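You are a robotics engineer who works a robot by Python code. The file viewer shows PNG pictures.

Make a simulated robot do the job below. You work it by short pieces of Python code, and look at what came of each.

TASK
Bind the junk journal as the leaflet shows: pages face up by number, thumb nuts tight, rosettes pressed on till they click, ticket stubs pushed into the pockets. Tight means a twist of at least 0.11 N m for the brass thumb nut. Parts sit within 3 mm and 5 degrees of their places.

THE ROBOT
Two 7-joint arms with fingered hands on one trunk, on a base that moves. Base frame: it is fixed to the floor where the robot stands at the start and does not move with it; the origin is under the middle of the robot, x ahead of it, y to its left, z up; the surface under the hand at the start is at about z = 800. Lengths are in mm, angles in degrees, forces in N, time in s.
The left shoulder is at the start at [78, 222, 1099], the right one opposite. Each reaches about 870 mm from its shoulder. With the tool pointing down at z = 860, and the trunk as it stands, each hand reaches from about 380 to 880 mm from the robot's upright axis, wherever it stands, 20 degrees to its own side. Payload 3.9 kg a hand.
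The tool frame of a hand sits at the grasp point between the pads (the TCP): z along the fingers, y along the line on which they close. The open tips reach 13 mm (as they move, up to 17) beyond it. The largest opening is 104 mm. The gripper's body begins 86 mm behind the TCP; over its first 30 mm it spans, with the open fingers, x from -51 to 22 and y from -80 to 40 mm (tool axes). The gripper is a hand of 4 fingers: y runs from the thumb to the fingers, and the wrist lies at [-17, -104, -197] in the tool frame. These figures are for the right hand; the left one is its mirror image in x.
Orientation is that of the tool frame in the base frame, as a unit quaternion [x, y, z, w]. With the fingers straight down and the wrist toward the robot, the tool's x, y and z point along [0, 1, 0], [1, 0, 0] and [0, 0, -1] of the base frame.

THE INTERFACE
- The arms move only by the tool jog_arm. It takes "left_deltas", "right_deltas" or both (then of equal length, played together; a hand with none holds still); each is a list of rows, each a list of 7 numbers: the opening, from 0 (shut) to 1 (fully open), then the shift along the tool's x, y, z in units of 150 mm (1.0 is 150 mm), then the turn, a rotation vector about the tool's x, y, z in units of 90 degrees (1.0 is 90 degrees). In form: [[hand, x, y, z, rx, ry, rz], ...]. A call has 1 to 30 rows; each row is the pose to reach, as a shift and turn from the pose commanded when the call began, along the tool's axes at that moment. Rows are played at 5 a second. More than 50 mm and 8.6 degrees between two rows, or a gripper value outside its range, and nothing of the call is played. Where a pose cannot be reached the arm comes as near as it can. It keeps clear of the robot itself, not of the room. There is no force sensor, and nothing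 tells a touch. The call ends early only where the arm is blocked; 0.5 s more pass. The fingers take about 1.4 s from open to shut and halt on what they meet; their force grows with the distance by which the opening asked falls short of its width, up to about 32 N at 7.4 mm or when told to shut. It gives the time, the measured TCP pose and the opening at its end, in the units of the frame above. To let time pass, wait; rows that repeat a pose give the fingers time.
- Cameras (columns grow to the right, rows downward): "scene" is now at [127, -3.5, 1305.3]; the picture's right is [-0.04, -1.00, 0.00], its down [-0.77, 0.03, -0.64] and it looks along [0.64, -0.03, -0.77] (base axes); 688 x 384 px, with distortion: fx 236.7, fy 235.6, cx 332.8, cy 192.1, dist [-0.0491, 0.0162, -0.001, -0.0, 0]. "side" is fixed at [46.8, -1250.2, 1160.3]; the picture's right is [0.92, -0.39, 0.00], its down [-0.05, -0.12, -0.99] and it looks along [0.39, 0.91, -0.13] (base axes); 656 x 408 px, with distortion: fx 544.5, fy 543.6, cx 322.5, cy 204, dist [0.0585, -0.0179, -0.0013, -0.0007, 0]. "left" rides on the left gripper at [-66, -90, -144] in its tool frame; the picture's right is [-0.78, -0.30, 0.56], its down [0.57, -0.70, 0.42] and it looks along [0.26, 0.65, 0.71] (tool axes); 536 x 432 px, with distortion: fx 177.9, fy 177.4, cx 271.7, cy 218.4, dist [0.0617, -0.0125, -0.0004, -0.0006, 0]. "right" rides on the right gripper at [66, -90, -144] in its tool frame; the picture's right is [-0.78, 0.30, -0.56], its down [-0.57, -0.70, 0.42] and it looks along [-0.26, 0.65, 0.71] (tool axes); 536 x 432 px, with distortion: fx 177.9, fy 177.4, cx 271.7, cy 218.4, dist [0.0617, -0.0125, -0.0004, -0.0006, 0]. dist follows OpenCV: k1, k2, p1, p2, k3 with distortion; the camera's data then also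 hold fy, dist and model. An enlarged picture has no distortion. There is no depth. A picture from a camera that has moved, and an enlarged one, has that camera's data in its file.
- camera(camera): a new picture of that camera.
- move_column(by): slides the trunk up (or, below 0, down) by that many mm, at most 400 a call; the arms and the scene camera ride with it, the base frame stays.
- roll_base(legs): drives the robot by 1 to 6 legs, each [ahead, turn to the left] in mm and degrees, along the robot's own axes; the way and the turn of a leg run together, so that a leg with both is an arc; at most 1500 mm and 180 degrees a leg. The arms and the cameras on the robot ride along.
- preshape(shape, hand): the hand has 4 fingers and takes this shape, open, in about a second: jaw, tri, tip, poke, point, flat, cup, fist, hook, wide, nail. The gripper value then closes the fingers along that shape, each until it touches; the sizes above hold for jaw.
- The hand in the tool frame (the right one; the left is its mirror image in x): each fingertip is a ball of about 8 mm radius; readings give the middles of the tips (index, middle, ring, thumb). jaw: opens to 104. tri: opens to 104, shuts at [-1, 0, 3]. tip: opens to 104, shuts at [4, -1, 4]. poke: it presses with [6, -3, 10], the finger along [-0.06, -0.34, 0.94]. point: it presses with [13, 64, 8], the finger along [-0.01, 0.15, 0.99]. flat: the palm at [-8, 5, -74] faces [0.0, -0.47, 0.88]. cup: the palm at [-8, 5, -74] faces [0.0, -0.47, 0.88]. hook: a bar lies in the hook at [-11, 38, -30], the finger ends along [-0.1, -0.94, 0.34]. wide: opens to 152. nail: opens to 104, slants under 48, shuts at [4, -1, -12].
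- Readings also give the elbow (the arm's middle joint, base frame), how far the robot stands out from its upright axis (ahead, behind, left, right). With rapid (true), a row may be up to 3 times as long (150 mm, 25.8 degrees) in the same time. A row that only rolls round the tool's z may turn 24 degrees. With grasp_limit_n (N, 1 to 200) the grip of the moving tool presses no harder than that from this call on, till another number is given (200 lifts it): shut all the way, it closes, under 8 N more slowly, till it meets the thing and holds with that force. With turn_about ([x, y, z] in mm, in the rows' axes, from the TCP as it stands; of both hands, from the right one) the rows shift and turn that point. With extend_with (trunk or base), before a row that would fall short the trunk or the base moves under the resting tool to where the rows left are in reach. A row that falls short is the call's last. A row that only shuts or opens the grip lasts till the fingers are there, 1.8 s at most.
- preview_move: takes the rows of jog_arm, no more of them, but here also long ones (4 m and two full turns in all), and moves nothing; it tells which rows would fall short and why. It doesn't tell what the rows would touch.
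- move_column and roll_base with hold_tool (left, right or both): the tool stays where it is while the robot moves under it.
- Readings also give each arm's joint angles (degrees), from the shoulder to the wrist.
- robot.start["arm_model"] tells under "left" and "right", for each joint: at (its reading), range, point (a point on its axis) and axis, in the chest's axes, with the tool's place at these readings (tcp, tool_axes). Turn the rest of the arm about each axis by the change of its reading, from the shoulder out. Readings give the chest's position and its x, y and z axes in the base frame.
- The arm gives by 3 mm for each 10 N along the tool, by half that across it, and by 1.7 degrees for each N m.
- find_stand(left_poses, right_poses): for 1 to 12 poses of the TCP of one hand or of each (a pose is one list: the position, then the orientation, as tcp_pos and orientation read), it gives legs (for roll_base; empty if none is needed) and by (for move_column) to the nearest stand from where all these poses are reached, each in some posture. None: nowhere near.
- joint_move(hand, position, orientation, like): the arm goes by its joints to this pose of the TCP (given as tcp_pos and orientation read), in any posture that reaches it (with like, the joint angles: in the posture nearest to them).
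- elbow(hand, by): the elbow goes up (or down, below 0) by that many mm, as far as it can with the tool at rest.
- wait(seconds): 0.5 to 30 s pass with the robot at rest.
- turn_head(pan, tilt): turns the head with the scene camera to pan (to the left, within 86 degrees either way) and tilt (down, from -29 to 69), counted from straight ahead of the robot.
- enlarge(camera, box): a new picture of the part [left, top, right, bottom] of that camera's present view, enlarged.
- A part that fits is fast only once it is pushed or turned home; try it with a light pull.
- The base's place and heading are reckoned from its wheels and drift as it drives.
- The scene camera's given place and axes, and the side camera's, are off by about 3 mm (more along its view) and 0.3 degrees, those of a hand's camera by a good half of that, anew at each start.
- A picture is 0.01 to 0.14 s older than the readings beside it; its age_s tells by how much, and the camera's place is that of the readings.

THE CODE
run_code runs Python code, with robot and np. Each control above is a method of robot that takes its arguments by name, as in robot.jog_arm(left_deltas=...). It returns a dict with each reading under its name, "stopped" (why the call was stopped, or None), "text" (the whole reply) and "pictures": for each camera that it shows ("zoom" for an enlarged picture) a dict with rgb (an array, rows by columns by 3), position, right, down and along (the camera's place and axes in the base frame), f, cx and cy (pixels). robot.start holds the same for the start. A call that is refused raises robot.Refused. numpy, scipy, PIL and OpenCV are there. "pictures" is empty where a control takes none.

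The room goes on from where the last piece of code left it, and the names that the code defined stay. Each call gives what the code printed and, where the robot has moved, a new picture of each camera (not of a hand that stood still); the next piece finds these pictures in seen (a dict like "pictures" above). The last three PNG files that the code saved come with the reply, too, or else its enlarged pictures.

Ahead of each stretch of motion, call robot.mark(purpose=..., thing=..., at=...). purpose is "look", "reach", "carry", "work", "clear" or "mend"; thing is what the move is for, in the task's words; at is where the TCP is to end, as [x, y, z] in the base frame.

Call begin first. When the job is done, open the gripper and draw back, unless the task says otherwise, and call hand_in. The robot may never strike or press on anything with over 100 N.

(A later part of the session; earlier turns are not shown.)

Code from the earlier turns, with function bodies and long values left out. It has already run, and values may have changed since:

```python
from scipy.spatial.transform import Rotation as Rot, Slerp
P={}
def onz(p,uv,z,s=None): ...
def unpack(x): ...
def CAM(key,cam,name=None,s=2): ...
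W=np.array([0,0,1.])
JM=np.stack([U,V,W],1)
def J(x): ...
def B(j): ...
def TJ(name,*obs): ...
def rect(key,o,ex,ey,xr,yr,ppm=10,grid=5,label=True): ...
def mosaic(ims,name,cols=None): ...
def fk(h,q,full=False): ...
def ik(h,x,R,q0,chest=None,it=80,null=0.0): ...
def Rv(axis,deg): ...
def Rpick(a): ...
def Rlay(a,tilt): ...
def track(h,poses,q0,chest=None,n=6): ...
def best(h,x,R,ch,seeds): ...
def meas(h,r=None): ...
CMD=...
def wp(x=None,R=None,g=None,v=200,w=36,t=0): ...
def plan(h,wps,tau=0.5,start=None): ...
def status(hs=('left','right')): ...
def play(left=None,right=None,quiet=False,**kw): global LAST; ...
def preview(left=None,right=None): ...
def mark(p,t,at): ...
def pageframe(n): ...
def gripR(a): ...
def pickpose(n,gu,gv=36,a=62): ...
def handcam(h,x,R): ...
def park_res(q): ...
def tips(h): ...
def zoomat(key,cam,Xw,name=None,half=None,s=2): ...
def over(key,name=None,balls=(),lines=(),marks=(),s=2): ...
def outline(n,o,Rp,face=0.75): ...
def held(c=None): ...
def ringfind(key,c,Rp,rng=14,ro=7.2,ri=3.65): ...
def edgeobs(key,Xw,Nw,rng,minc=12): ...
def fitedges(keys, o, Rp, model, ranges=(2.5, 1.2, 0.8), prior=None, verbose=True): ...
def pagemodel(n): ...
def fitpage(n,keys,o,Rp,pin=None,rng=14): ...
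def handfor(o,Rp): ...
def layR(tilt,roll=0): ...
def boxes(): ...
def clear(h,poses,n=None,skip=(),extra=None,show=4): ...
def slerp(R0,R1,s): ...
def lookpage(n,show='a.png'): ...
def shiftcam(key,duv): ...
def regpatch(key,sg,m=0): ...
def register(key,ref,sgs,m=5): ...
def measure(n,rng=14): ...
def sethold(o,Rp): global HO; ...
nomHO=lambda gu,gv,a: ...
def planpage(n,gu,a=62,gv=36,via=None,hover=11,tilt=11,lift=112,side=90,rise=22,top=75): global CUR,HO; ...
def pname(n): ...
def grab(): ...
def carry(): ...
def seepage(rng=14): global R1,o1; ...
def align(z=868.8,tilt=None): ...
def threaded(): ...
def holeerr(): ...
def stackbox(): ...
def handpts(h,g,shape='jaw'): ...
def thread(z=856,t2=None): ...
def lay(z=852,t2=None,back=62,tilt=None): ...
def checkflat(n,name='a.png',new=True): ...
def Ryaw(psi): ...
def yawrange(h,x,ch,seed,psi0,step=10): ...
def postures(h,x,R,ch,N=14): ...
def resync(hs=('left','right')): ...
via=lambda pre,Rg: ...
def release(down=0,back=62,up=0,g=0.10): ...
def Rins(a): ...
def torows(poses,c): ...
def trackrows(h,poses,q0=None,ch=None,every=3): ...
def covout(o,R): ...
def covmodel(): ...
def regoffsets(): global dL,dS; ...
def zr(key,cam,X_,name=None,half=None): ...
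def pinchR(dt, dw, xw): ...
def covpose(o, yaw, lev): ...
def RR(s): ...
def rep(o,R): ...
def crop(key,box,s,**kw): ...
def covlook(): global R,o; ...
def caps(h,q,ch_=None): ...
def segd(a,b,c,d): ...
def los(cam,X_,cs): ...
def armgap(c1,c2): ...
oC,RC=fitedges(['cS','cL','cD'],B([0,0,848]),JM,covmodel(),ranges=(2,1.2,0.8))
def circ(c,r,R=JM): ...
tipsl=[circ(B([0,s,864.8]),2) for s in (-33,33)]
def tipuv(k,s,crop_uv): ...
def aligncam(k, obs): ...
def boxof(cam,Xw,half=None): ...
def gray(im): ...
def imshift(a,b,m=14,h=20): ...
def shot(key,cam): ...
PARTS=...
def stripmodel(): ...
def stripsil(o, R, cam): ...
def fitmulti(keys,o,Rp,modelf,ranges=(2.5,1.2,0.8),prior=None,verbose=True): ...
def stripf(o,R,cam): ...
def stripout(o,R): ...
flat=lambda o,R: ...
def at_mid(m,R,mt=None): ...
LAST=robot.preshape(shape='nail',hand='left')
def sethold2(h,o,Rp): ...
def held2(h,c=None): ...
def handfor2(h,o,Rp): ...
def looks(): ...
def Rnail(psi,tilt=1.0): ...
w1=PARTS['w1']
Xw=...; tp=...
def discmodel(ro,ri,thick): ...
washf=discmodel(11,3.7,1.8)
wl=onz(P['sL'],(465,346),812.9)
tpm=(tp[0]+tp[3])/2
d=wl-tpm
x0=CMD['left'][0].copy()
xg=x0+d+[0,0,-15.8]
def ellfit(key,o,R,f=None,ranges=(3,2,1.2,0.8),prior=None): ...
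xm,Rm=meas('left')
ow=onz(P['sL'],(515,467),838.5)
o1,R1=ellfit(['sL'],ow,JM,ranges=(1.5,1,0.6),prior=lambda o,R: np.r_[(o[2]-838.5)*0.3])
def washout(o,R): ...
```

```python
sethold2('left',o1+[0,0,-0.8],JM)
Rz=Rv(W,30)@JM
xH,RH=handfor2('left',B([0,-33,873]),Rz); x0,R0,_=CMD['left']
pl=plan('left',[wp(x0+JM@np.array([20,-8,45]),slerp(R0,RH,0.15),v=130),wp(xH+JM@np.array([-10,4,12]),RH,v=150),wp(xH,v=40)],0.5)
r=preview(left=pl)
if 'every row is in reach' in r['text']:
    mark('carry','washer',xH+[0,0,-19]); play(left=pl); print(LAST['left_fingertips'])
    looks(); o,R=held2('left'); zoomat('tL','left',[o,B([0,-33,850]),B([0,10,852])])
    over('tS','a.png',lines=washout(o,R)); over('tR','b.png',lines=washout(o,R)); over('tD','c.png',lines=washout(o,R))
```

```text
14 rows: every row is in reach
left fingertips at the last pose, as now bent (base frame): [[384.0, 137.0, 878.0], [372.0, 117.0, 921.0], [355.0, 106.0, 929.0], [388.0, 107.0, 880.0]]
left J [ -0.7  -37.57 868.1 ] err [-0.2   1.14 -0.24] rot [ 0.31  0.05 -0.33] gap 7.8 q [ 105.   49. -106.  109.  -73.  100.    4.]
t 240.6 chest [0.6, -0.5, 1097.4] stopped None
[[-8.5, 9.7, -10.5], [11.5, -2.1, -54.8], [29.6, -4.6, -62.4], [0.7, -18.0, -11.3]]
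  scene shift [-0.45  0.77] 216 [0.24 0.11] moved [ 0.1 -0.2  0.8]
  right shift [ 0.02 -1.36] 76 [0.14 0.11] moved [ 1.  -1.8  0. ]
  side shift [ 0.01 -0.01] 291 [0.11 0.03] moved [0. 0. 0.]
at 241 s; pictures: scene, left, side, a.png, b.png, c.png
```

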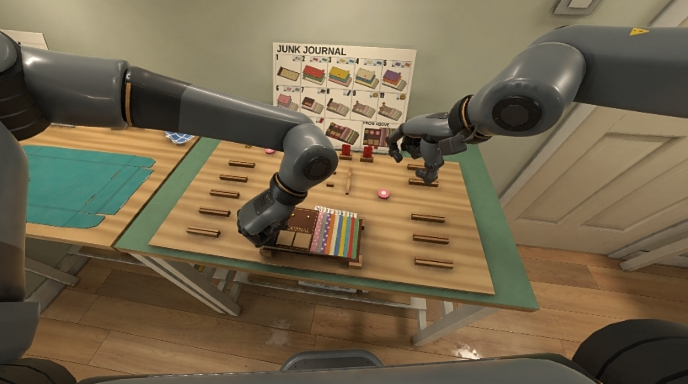

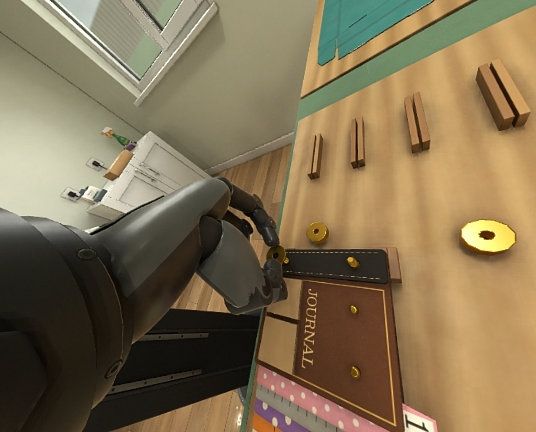

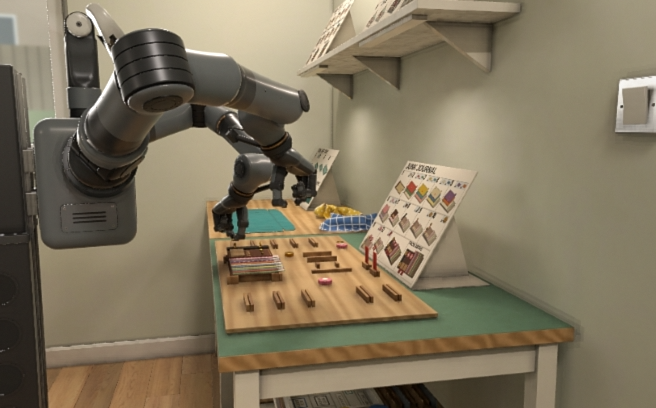

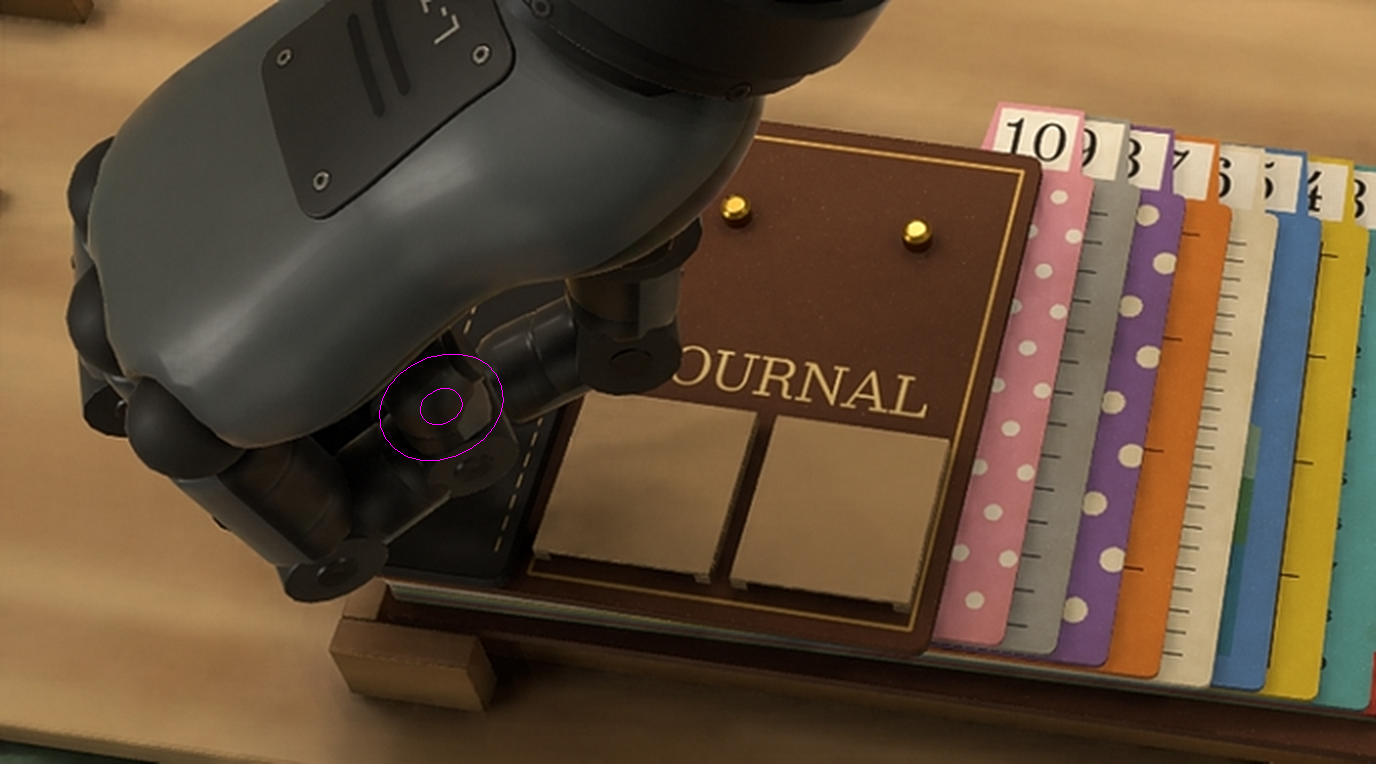

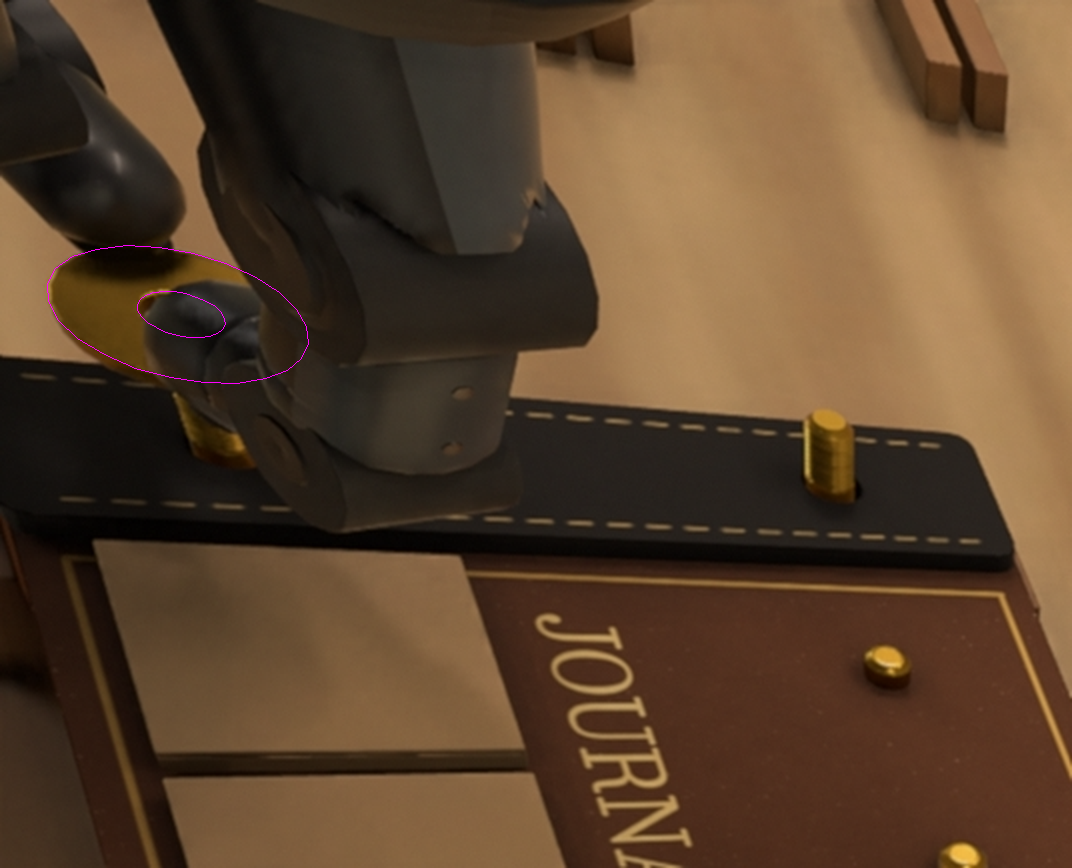

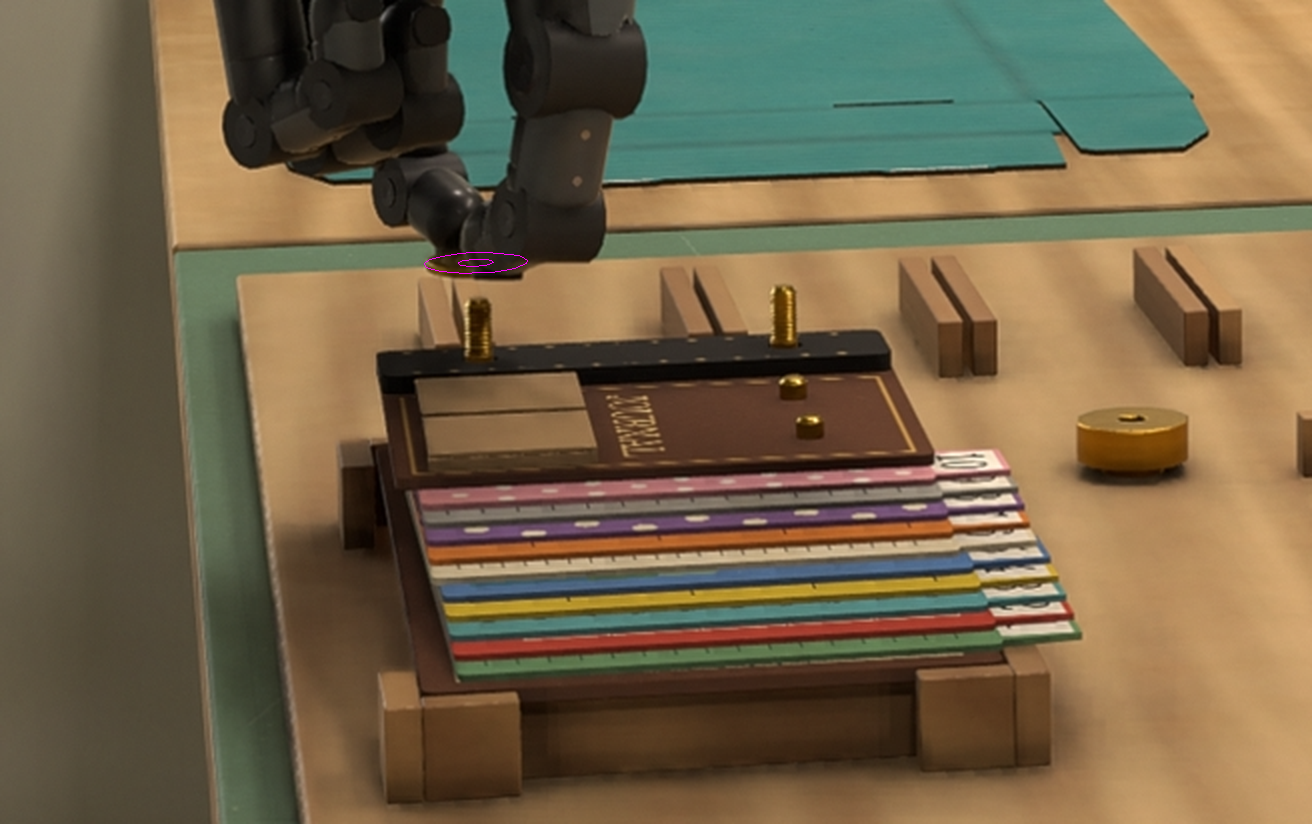

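```python
oSt=B([0.59,0.26,851.77]); RSt=JM.copy()
def regcam_on(key,o,R,modelf,ranges=(3,2,1.2,0.8)):
    # fit a known part by translation only, and shift the camera by the opposite
    o2,R2=fitmulti([key],o,R,modelf,ranges=ranges,prior=lambda o_,R_: np.r_[Rot.from_matrix(R_@R.T).as_rotvec()*3000,(o_-o)*0.1])
    P[key]['position']=P[key]['position']-(o2-o); print(' cam shift',JM.T@(o-o2))
stripedge=lambda o,R,cam: stripsil(o,R,cam)
zoomat('tL','left',[o,B([0,-45,850]),B([0,58,852])]); regcam_on('tL',oSt,RSt,stripedge)
o1,R1=fitmulti(['tL','tR','tD'],o,JM,washf,ranges=(1.5,1,0.6)); print(J(o1),JM.T@R1[:,2])
over('tL','a.png',lines=washout(o1,R1)+stripout(oSt,RSt)+tipsl+[circ(B([0,s,853]),2.9) for s in (-33,33)])
mosaic([crop('tR',(0,180,400,480),4,lines=washout(o1,R1)),crop('tD',(380,200,600,380),6,lines=washout(o1,R1))],'b.png')
```

```text
fit [('tL', 33, 0.08)]
 cam shift [-2.24 -0.48 -3.32]
 fit [('tL', 12, 0.23), ('tR', 35, 0.07), ('tD', 11, 0.05)]
[  0.3  -32.84 873.02] [ 0.02 -0.    1.  ]
at 241 s; pictures: a.png, b.png
```

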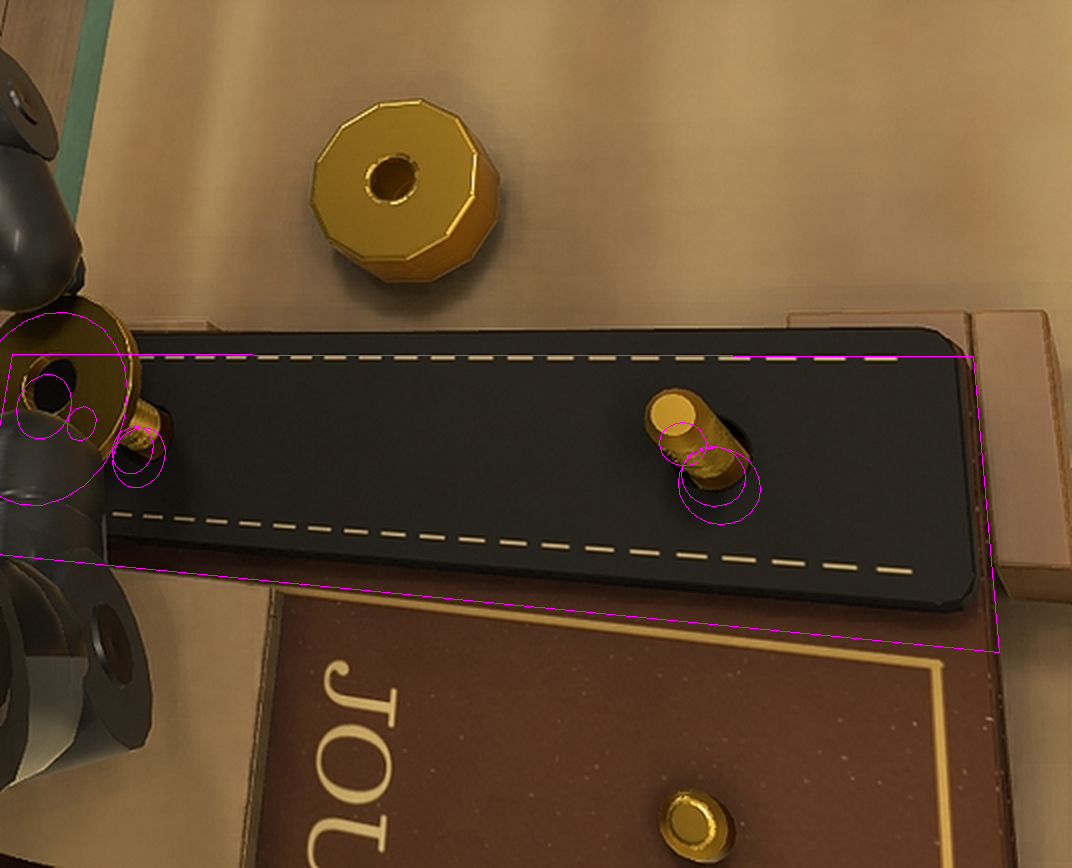

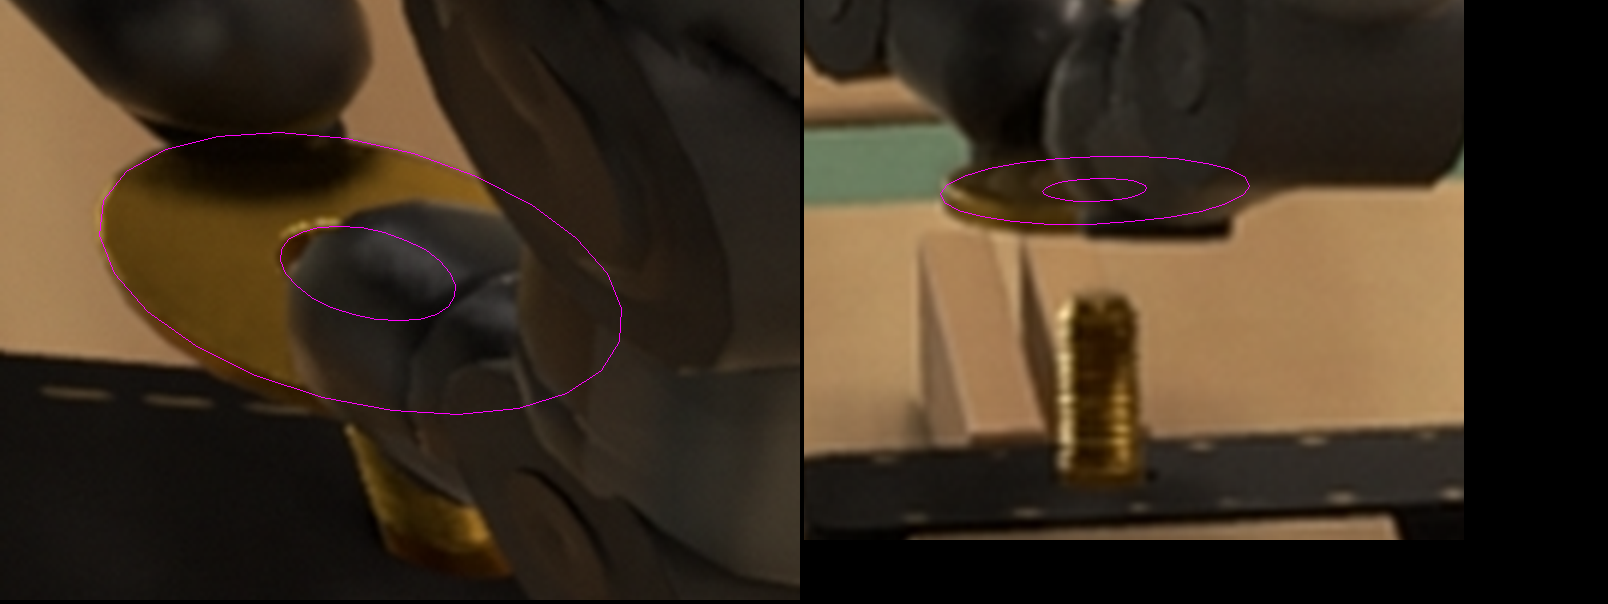

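```python
x0,R0,_=CMD['left']; d=B([0,-33,0])-np.r_[o1[:2],0]; d[2]=0
xb=x0+d+[0,0,854.8-o1[2]]
play(left=plan('left',[wp(x0+d+[0,0,-4],v=16),wp(xb,v=16)],0.3)); print(LAST['left_fingertips'])
looks(); zoomat('tL','left',B([0,-33,855])); over('tL','a.png'); over('tD','b.png')
```

```text
left J [  0.1  -40.16 852.5 ] err [ 0.9  -1.29  2.37] rot [ 0.39 -0.16  0.26] gap 0.0 q [ 103.   48. -107.  108.  -74.   98.    5.]
t 242.7 chest [-0.9, 0.5, 1096.8] stopped None
[[-7.2, 3.3, -12.8], [11.5, -4.5, -52.8], [29.6, -6.8, -59.2], [-0.5, -12.4, -14.2]]
  scene shift [ 0.9 -0.2] 204 [0.33 0.38] moved [-0.6 -0.3  1. ]
  right shift [2.26 0.65] 63 [0.28 0.39] moved [-0.2 -0.9 -1. ]
  side shift [0.56 0.02] 275 [0.58 0.05] moved [0. 0. 0.]
at 243 s; pictures: scene, left, side, a.png, b.png
```

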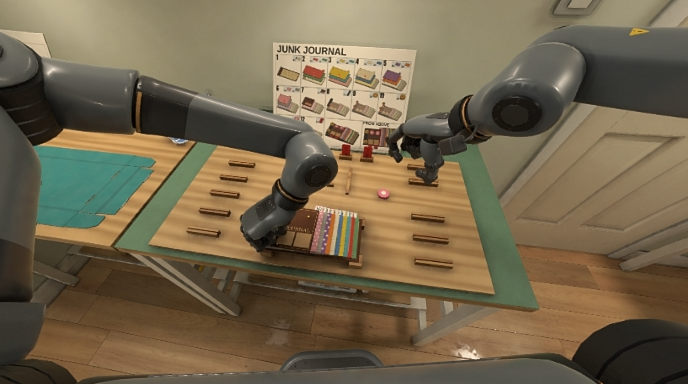

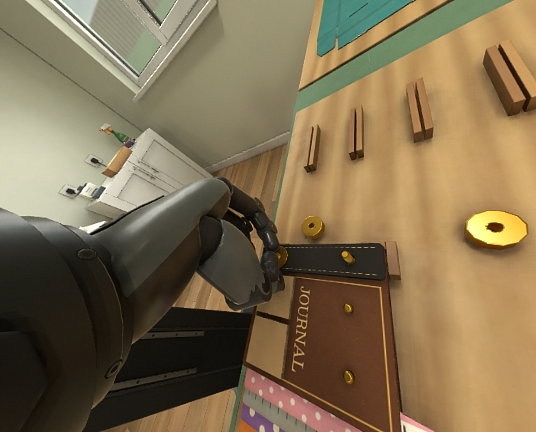

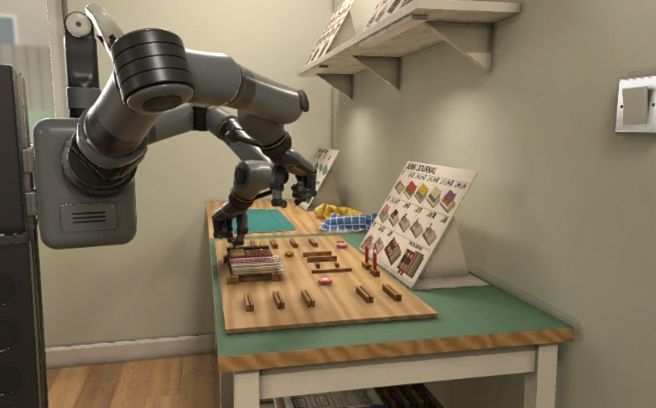

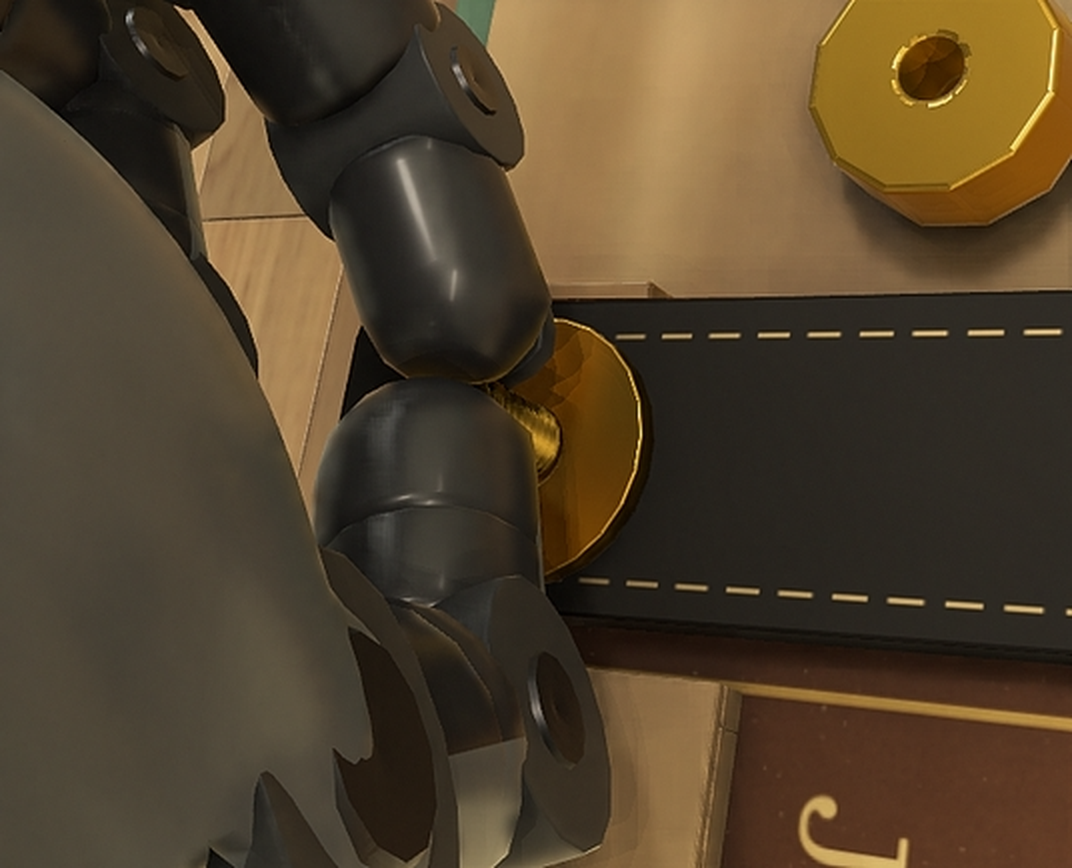

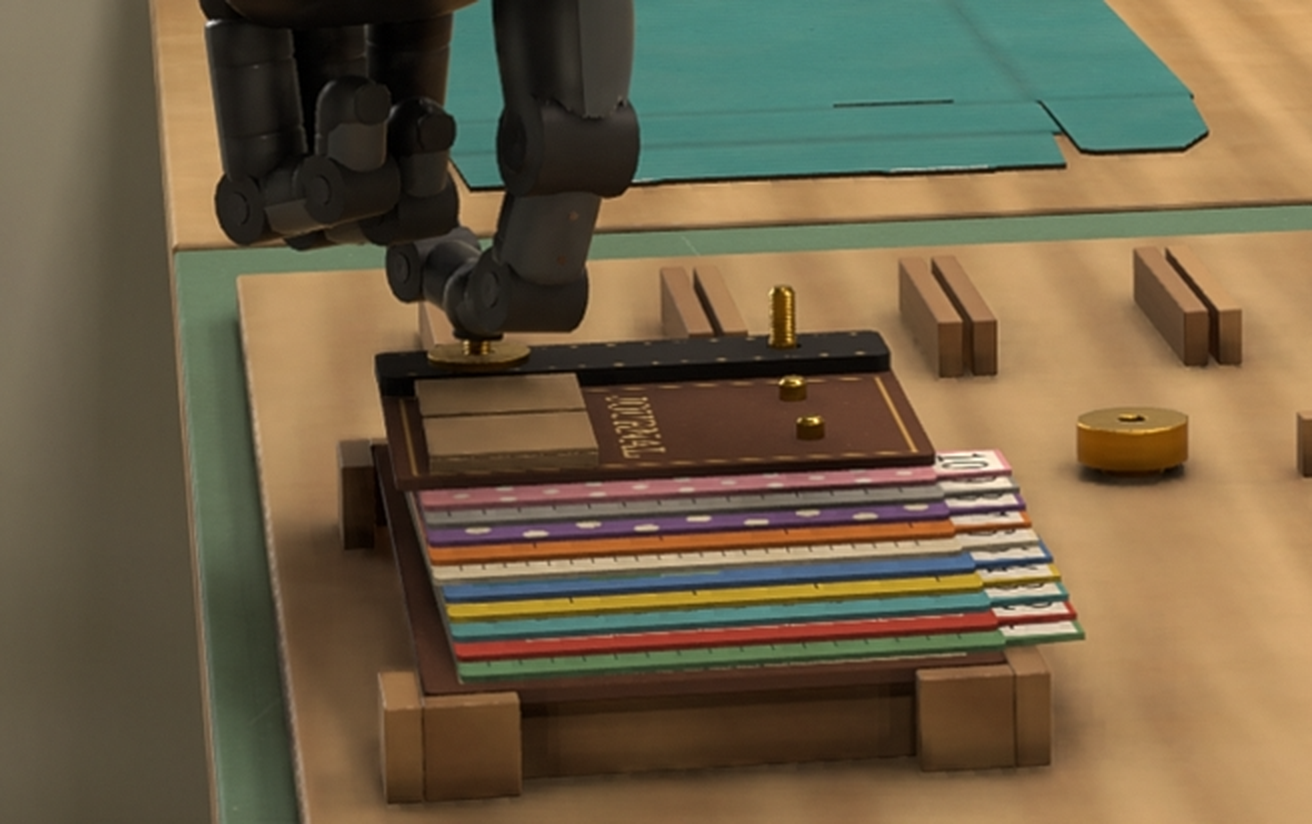

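```python
x0,R0,_=CMD['left']
w2=PARTS['w2']; Rw=Rnail(58); plate2=811.6
xg=at_mid(np.r_[w2[:2],plate2+8],Rw); xh=xg+[0,0,14]
pl=plan('left',[wp(x0+[0,0,35],v=90),wp(np.r_[xh[:2],868]+JM@np.array([14,-16,0]),Rw,0.31,v=210),wp(xh,v=70)],0.5,start=[x0,R0,0.31])
r=preview(left=pl)
if 'every row is in reach' in r['text']:
    mark('clear','washer',x0+[0,0,35]); play(left=[(x0,R0,0.31)],quiet=True)
    mark('reach','washer',xg); play(left=pl); print(LAST['left_fingertips'])
    tp=tips('left'); print(J(tp[0]),J(tp[3]))
    Xw=[w2+JM@np.array(d) for d in ([-40,-30,0],[50,30,25])]
    zr('sS','scene',Xw); zoomat('sL','left',w2); zoomat('sD','side',Xw)
    bl=[(tp[0],7),(tp[3],7)]; ls=washout(w2,JM)
    looks()
    over('tS','a.png',lines=tipsl+covout(oC,RC)); over('sL','b.png',lines=ls,balls=bl); over('sD','c.png',lines=ls,balls=bl)
```

```text
18 rows: every row is in reach
left fingertips at the last pose, as now bent (base frame): [[754.0, 252.0, 834.0], [735.0, 255.0, 873.0], [717.0, 263.0, 880.0], [740.0, 243.0, 835.0]]
left J [-194.55  296.63  822.5 ] err [ 1.03 -0.57  1.48] rot [ 0.18 -0.06  0.2 ] gap 30.7 q [  91.   36. -107.   40. -100.   68.  -92.]
t 247.5 chest [-0.4, 0.2, 1096.4] stopped None
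[[-9.1, 23.0, -10.7], [11.0, -3.6, -45.7], [29.4, -7.4, -53.9], [-1.3, -24.6, -12.4]]
[-212.6   313.26  833.63] [-170.94  288.91  834.47]
  scene shift [-0.22 -1.69] 271 [0.28 0.35] moved [ 0.1 -0.1 -0.6]
  right shift [-0.75 -0.77] 75 [0.27 0.31] moved [ 0.3 -0.8 -1.1]
  side shift [ 0.15 -0.  ] 337 [0.28 0.04] moved [0. 0. 0.]
at 248 s; pictures: scene, left, side, a.png, b.png, c.png
```

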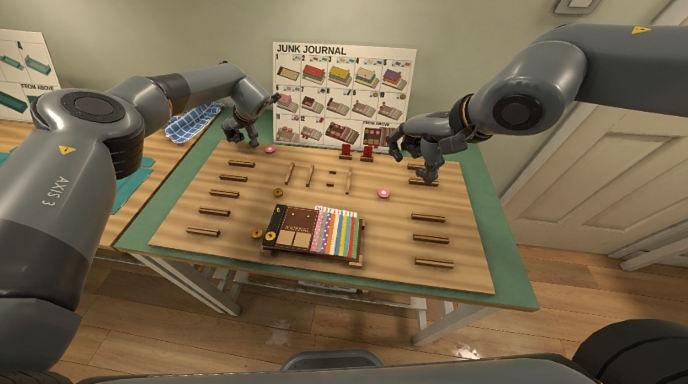

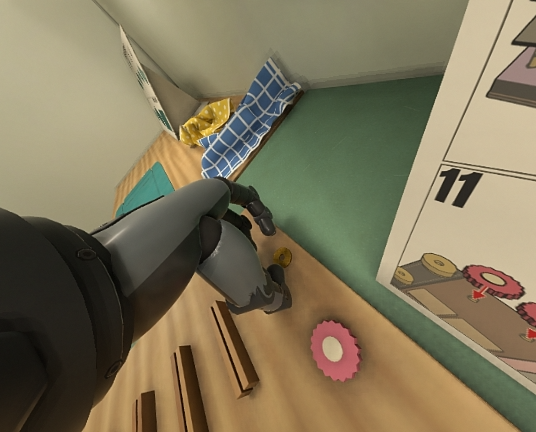

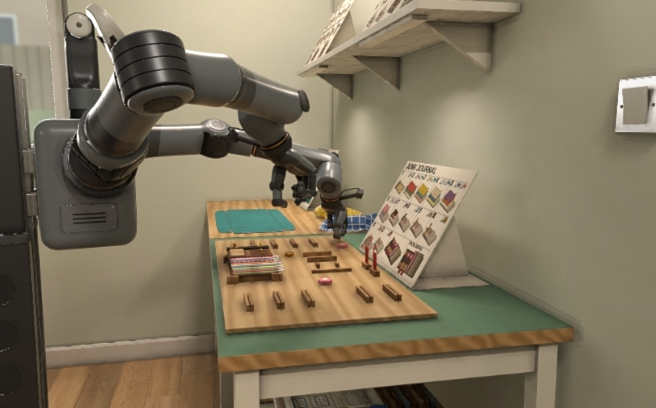

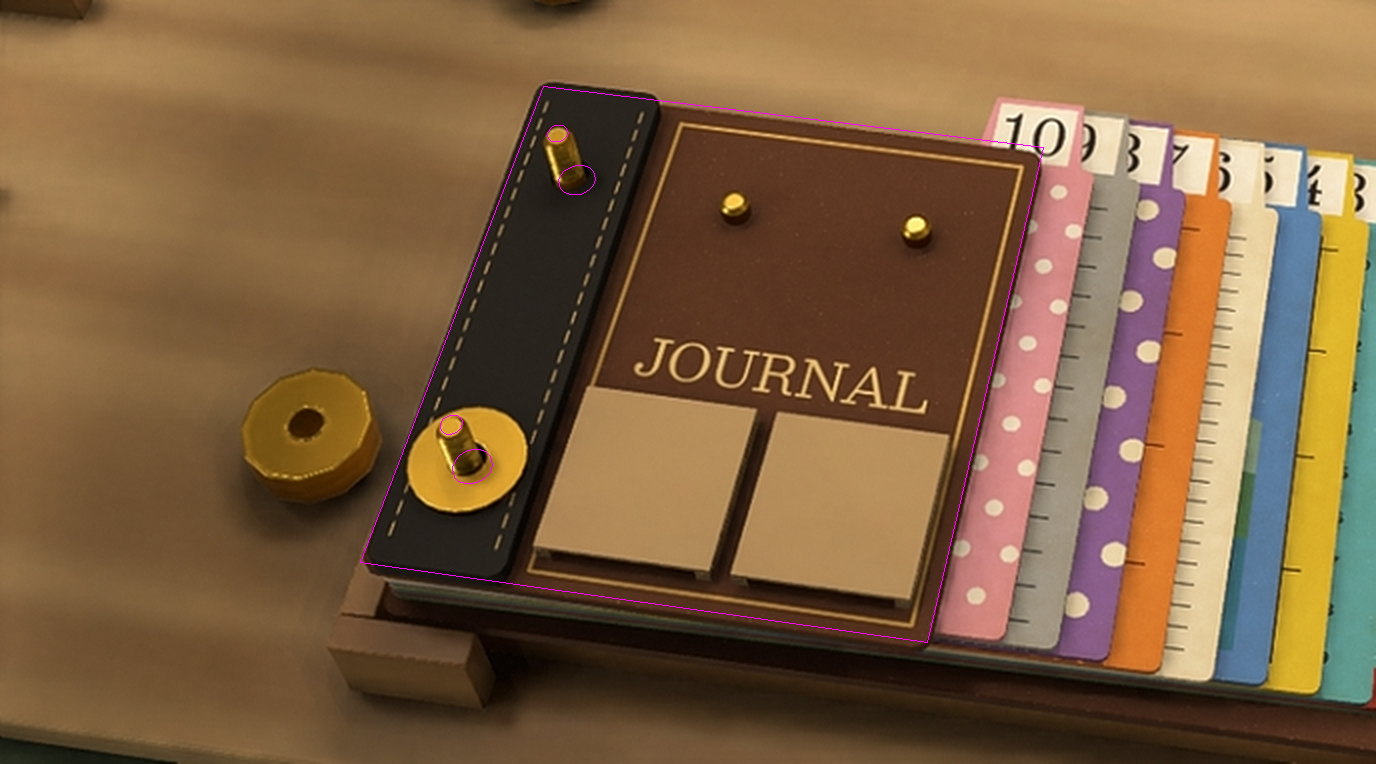

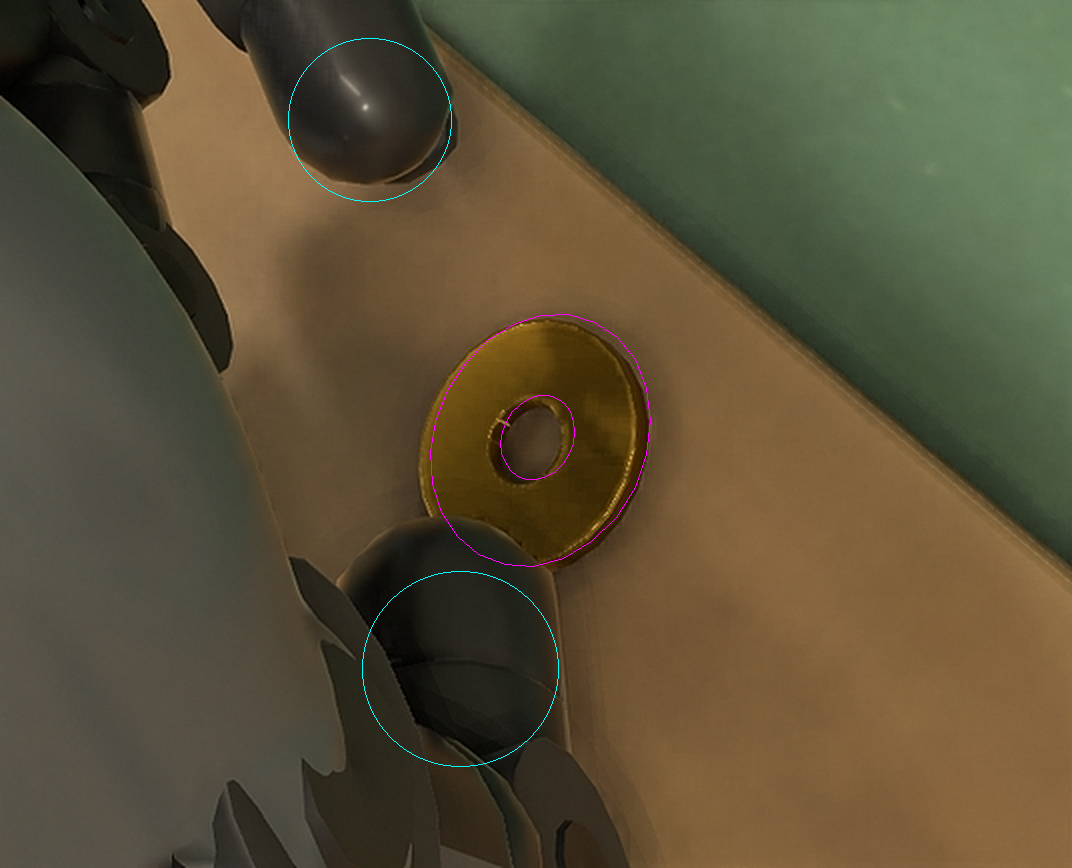

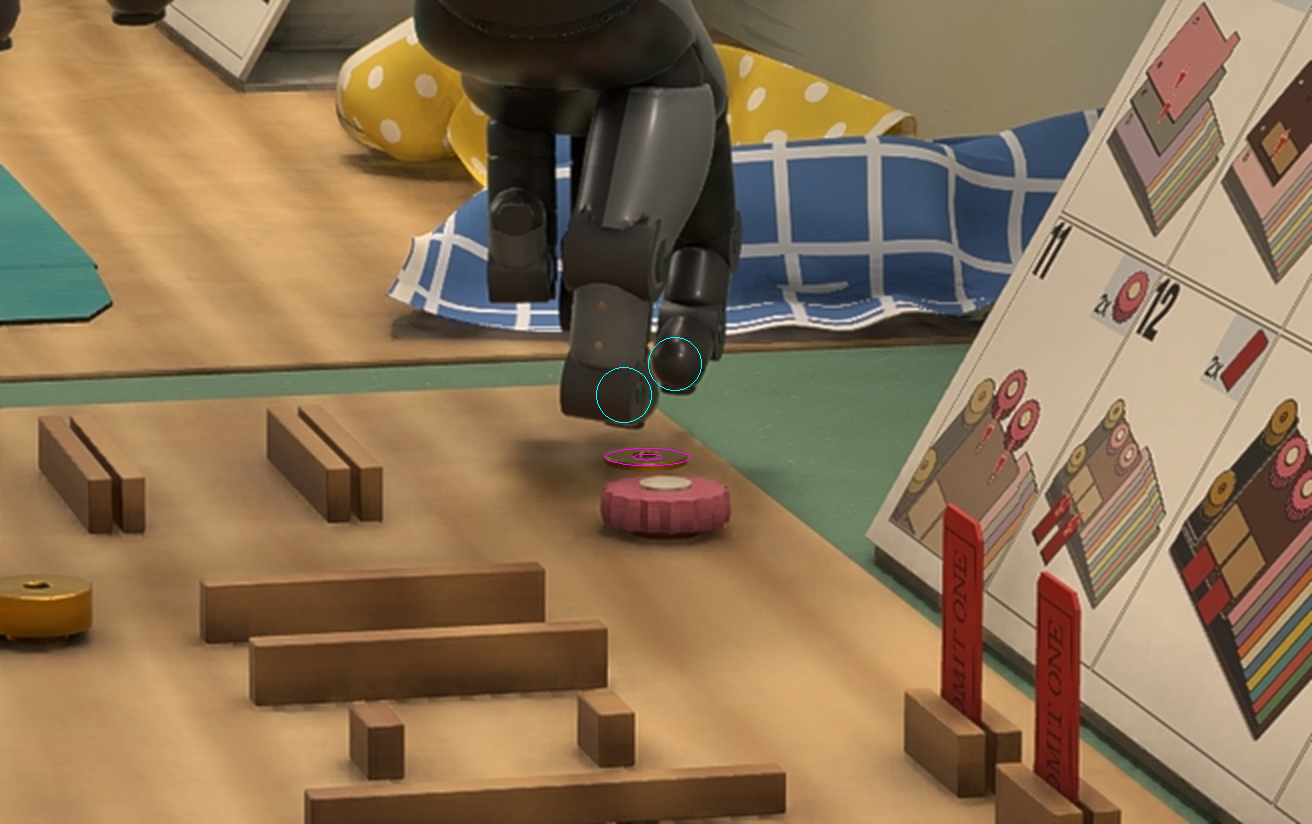

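```python
wl=onz(P['sL'],(526,441),813.2); print('hand cam',J(wl))
tpm=(tp[0]+tp[3])/2; d=wl-tpm; d[2]=0; print('offset from tips mid',JM.T@d)
x0,R0,_=CMD['left']; xg=x0+d+[0,0,-16.2]
play(left=plan('left',[wp(x0+d+[0,0,-7],v=25),wp(xg,v=25)],0.3))
print(LAST['left_fingertips']); zoomat('sL0','left',w2); over('sL0','a.png')
play(left=[(xg,R0,0.0)],grasp_limit_n=5); print(LAST['left_fingertips'])
mark('carry','washer',B([0,33,850]))
play(left=plan('left',[wp(xg+[0,0,26],v=38)],0.3)); print(LAST['left_fingertips'])
zoomat('sL','left',w2+[0,0,24]); over('sL','b.png')
zoomat('sD','side',w2+[0,0,24]); over('sD','c.png')
```

```text
hand cam [-193.77  299.98  813.2 ]
offset from tips mid [-2.   -1.11  0.  ]
left J [-198.14  296.76  807.  ] err [-0.56  0.67  2.18] rot [ 0.17 -0.18  0.2 ] gap 31.4 q [  89.   35. -107.   39. -100.   67.  -92.]
t 249.0 chest [-0.9, 0.1, 1096.4] stopped None
[[-8.5, 22.7, -11.7], [11.0, -3.6, -45.7], [29.4, -7.4, -53.9], [-1.3, -24.6, -12.4]]
left J [-197.26  296.93  805.4 ] err [0.32 0.84 0.58] rot [ 0.18 -0.06  0.2 ] gap 21.1 q [  89.   35. -107.   39. -100.   67.  -92.]
t 249.7 chest [-0.9, -0.0, 1096.4] stopped None
[[-8.5, 14.4, -11.8], [11.0, -3.6, -45.7], [29.4, -7.4, -53.9], [-0.8, -19.9, -14.0]]
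left J [-198.53  295.57  831.5 ] err [-0.94 -0.52  0.68] rot [ 0.18 -0.06  0.2 ] gap 8.7 q [  92.   38. -107.   42. -100.   69.  -92.]
t 251.3 chest [-0.4, 0.2, 1096.4] stopped None
[[-7.7, 10.3, -9.5], [11.3, -4.4, -52.8], [29.7, -7.1, -60.9], [0.4, -18.9, -11.5]]
at 251 s; pictures: scene, left, side, a.png, b.png, c.png
```

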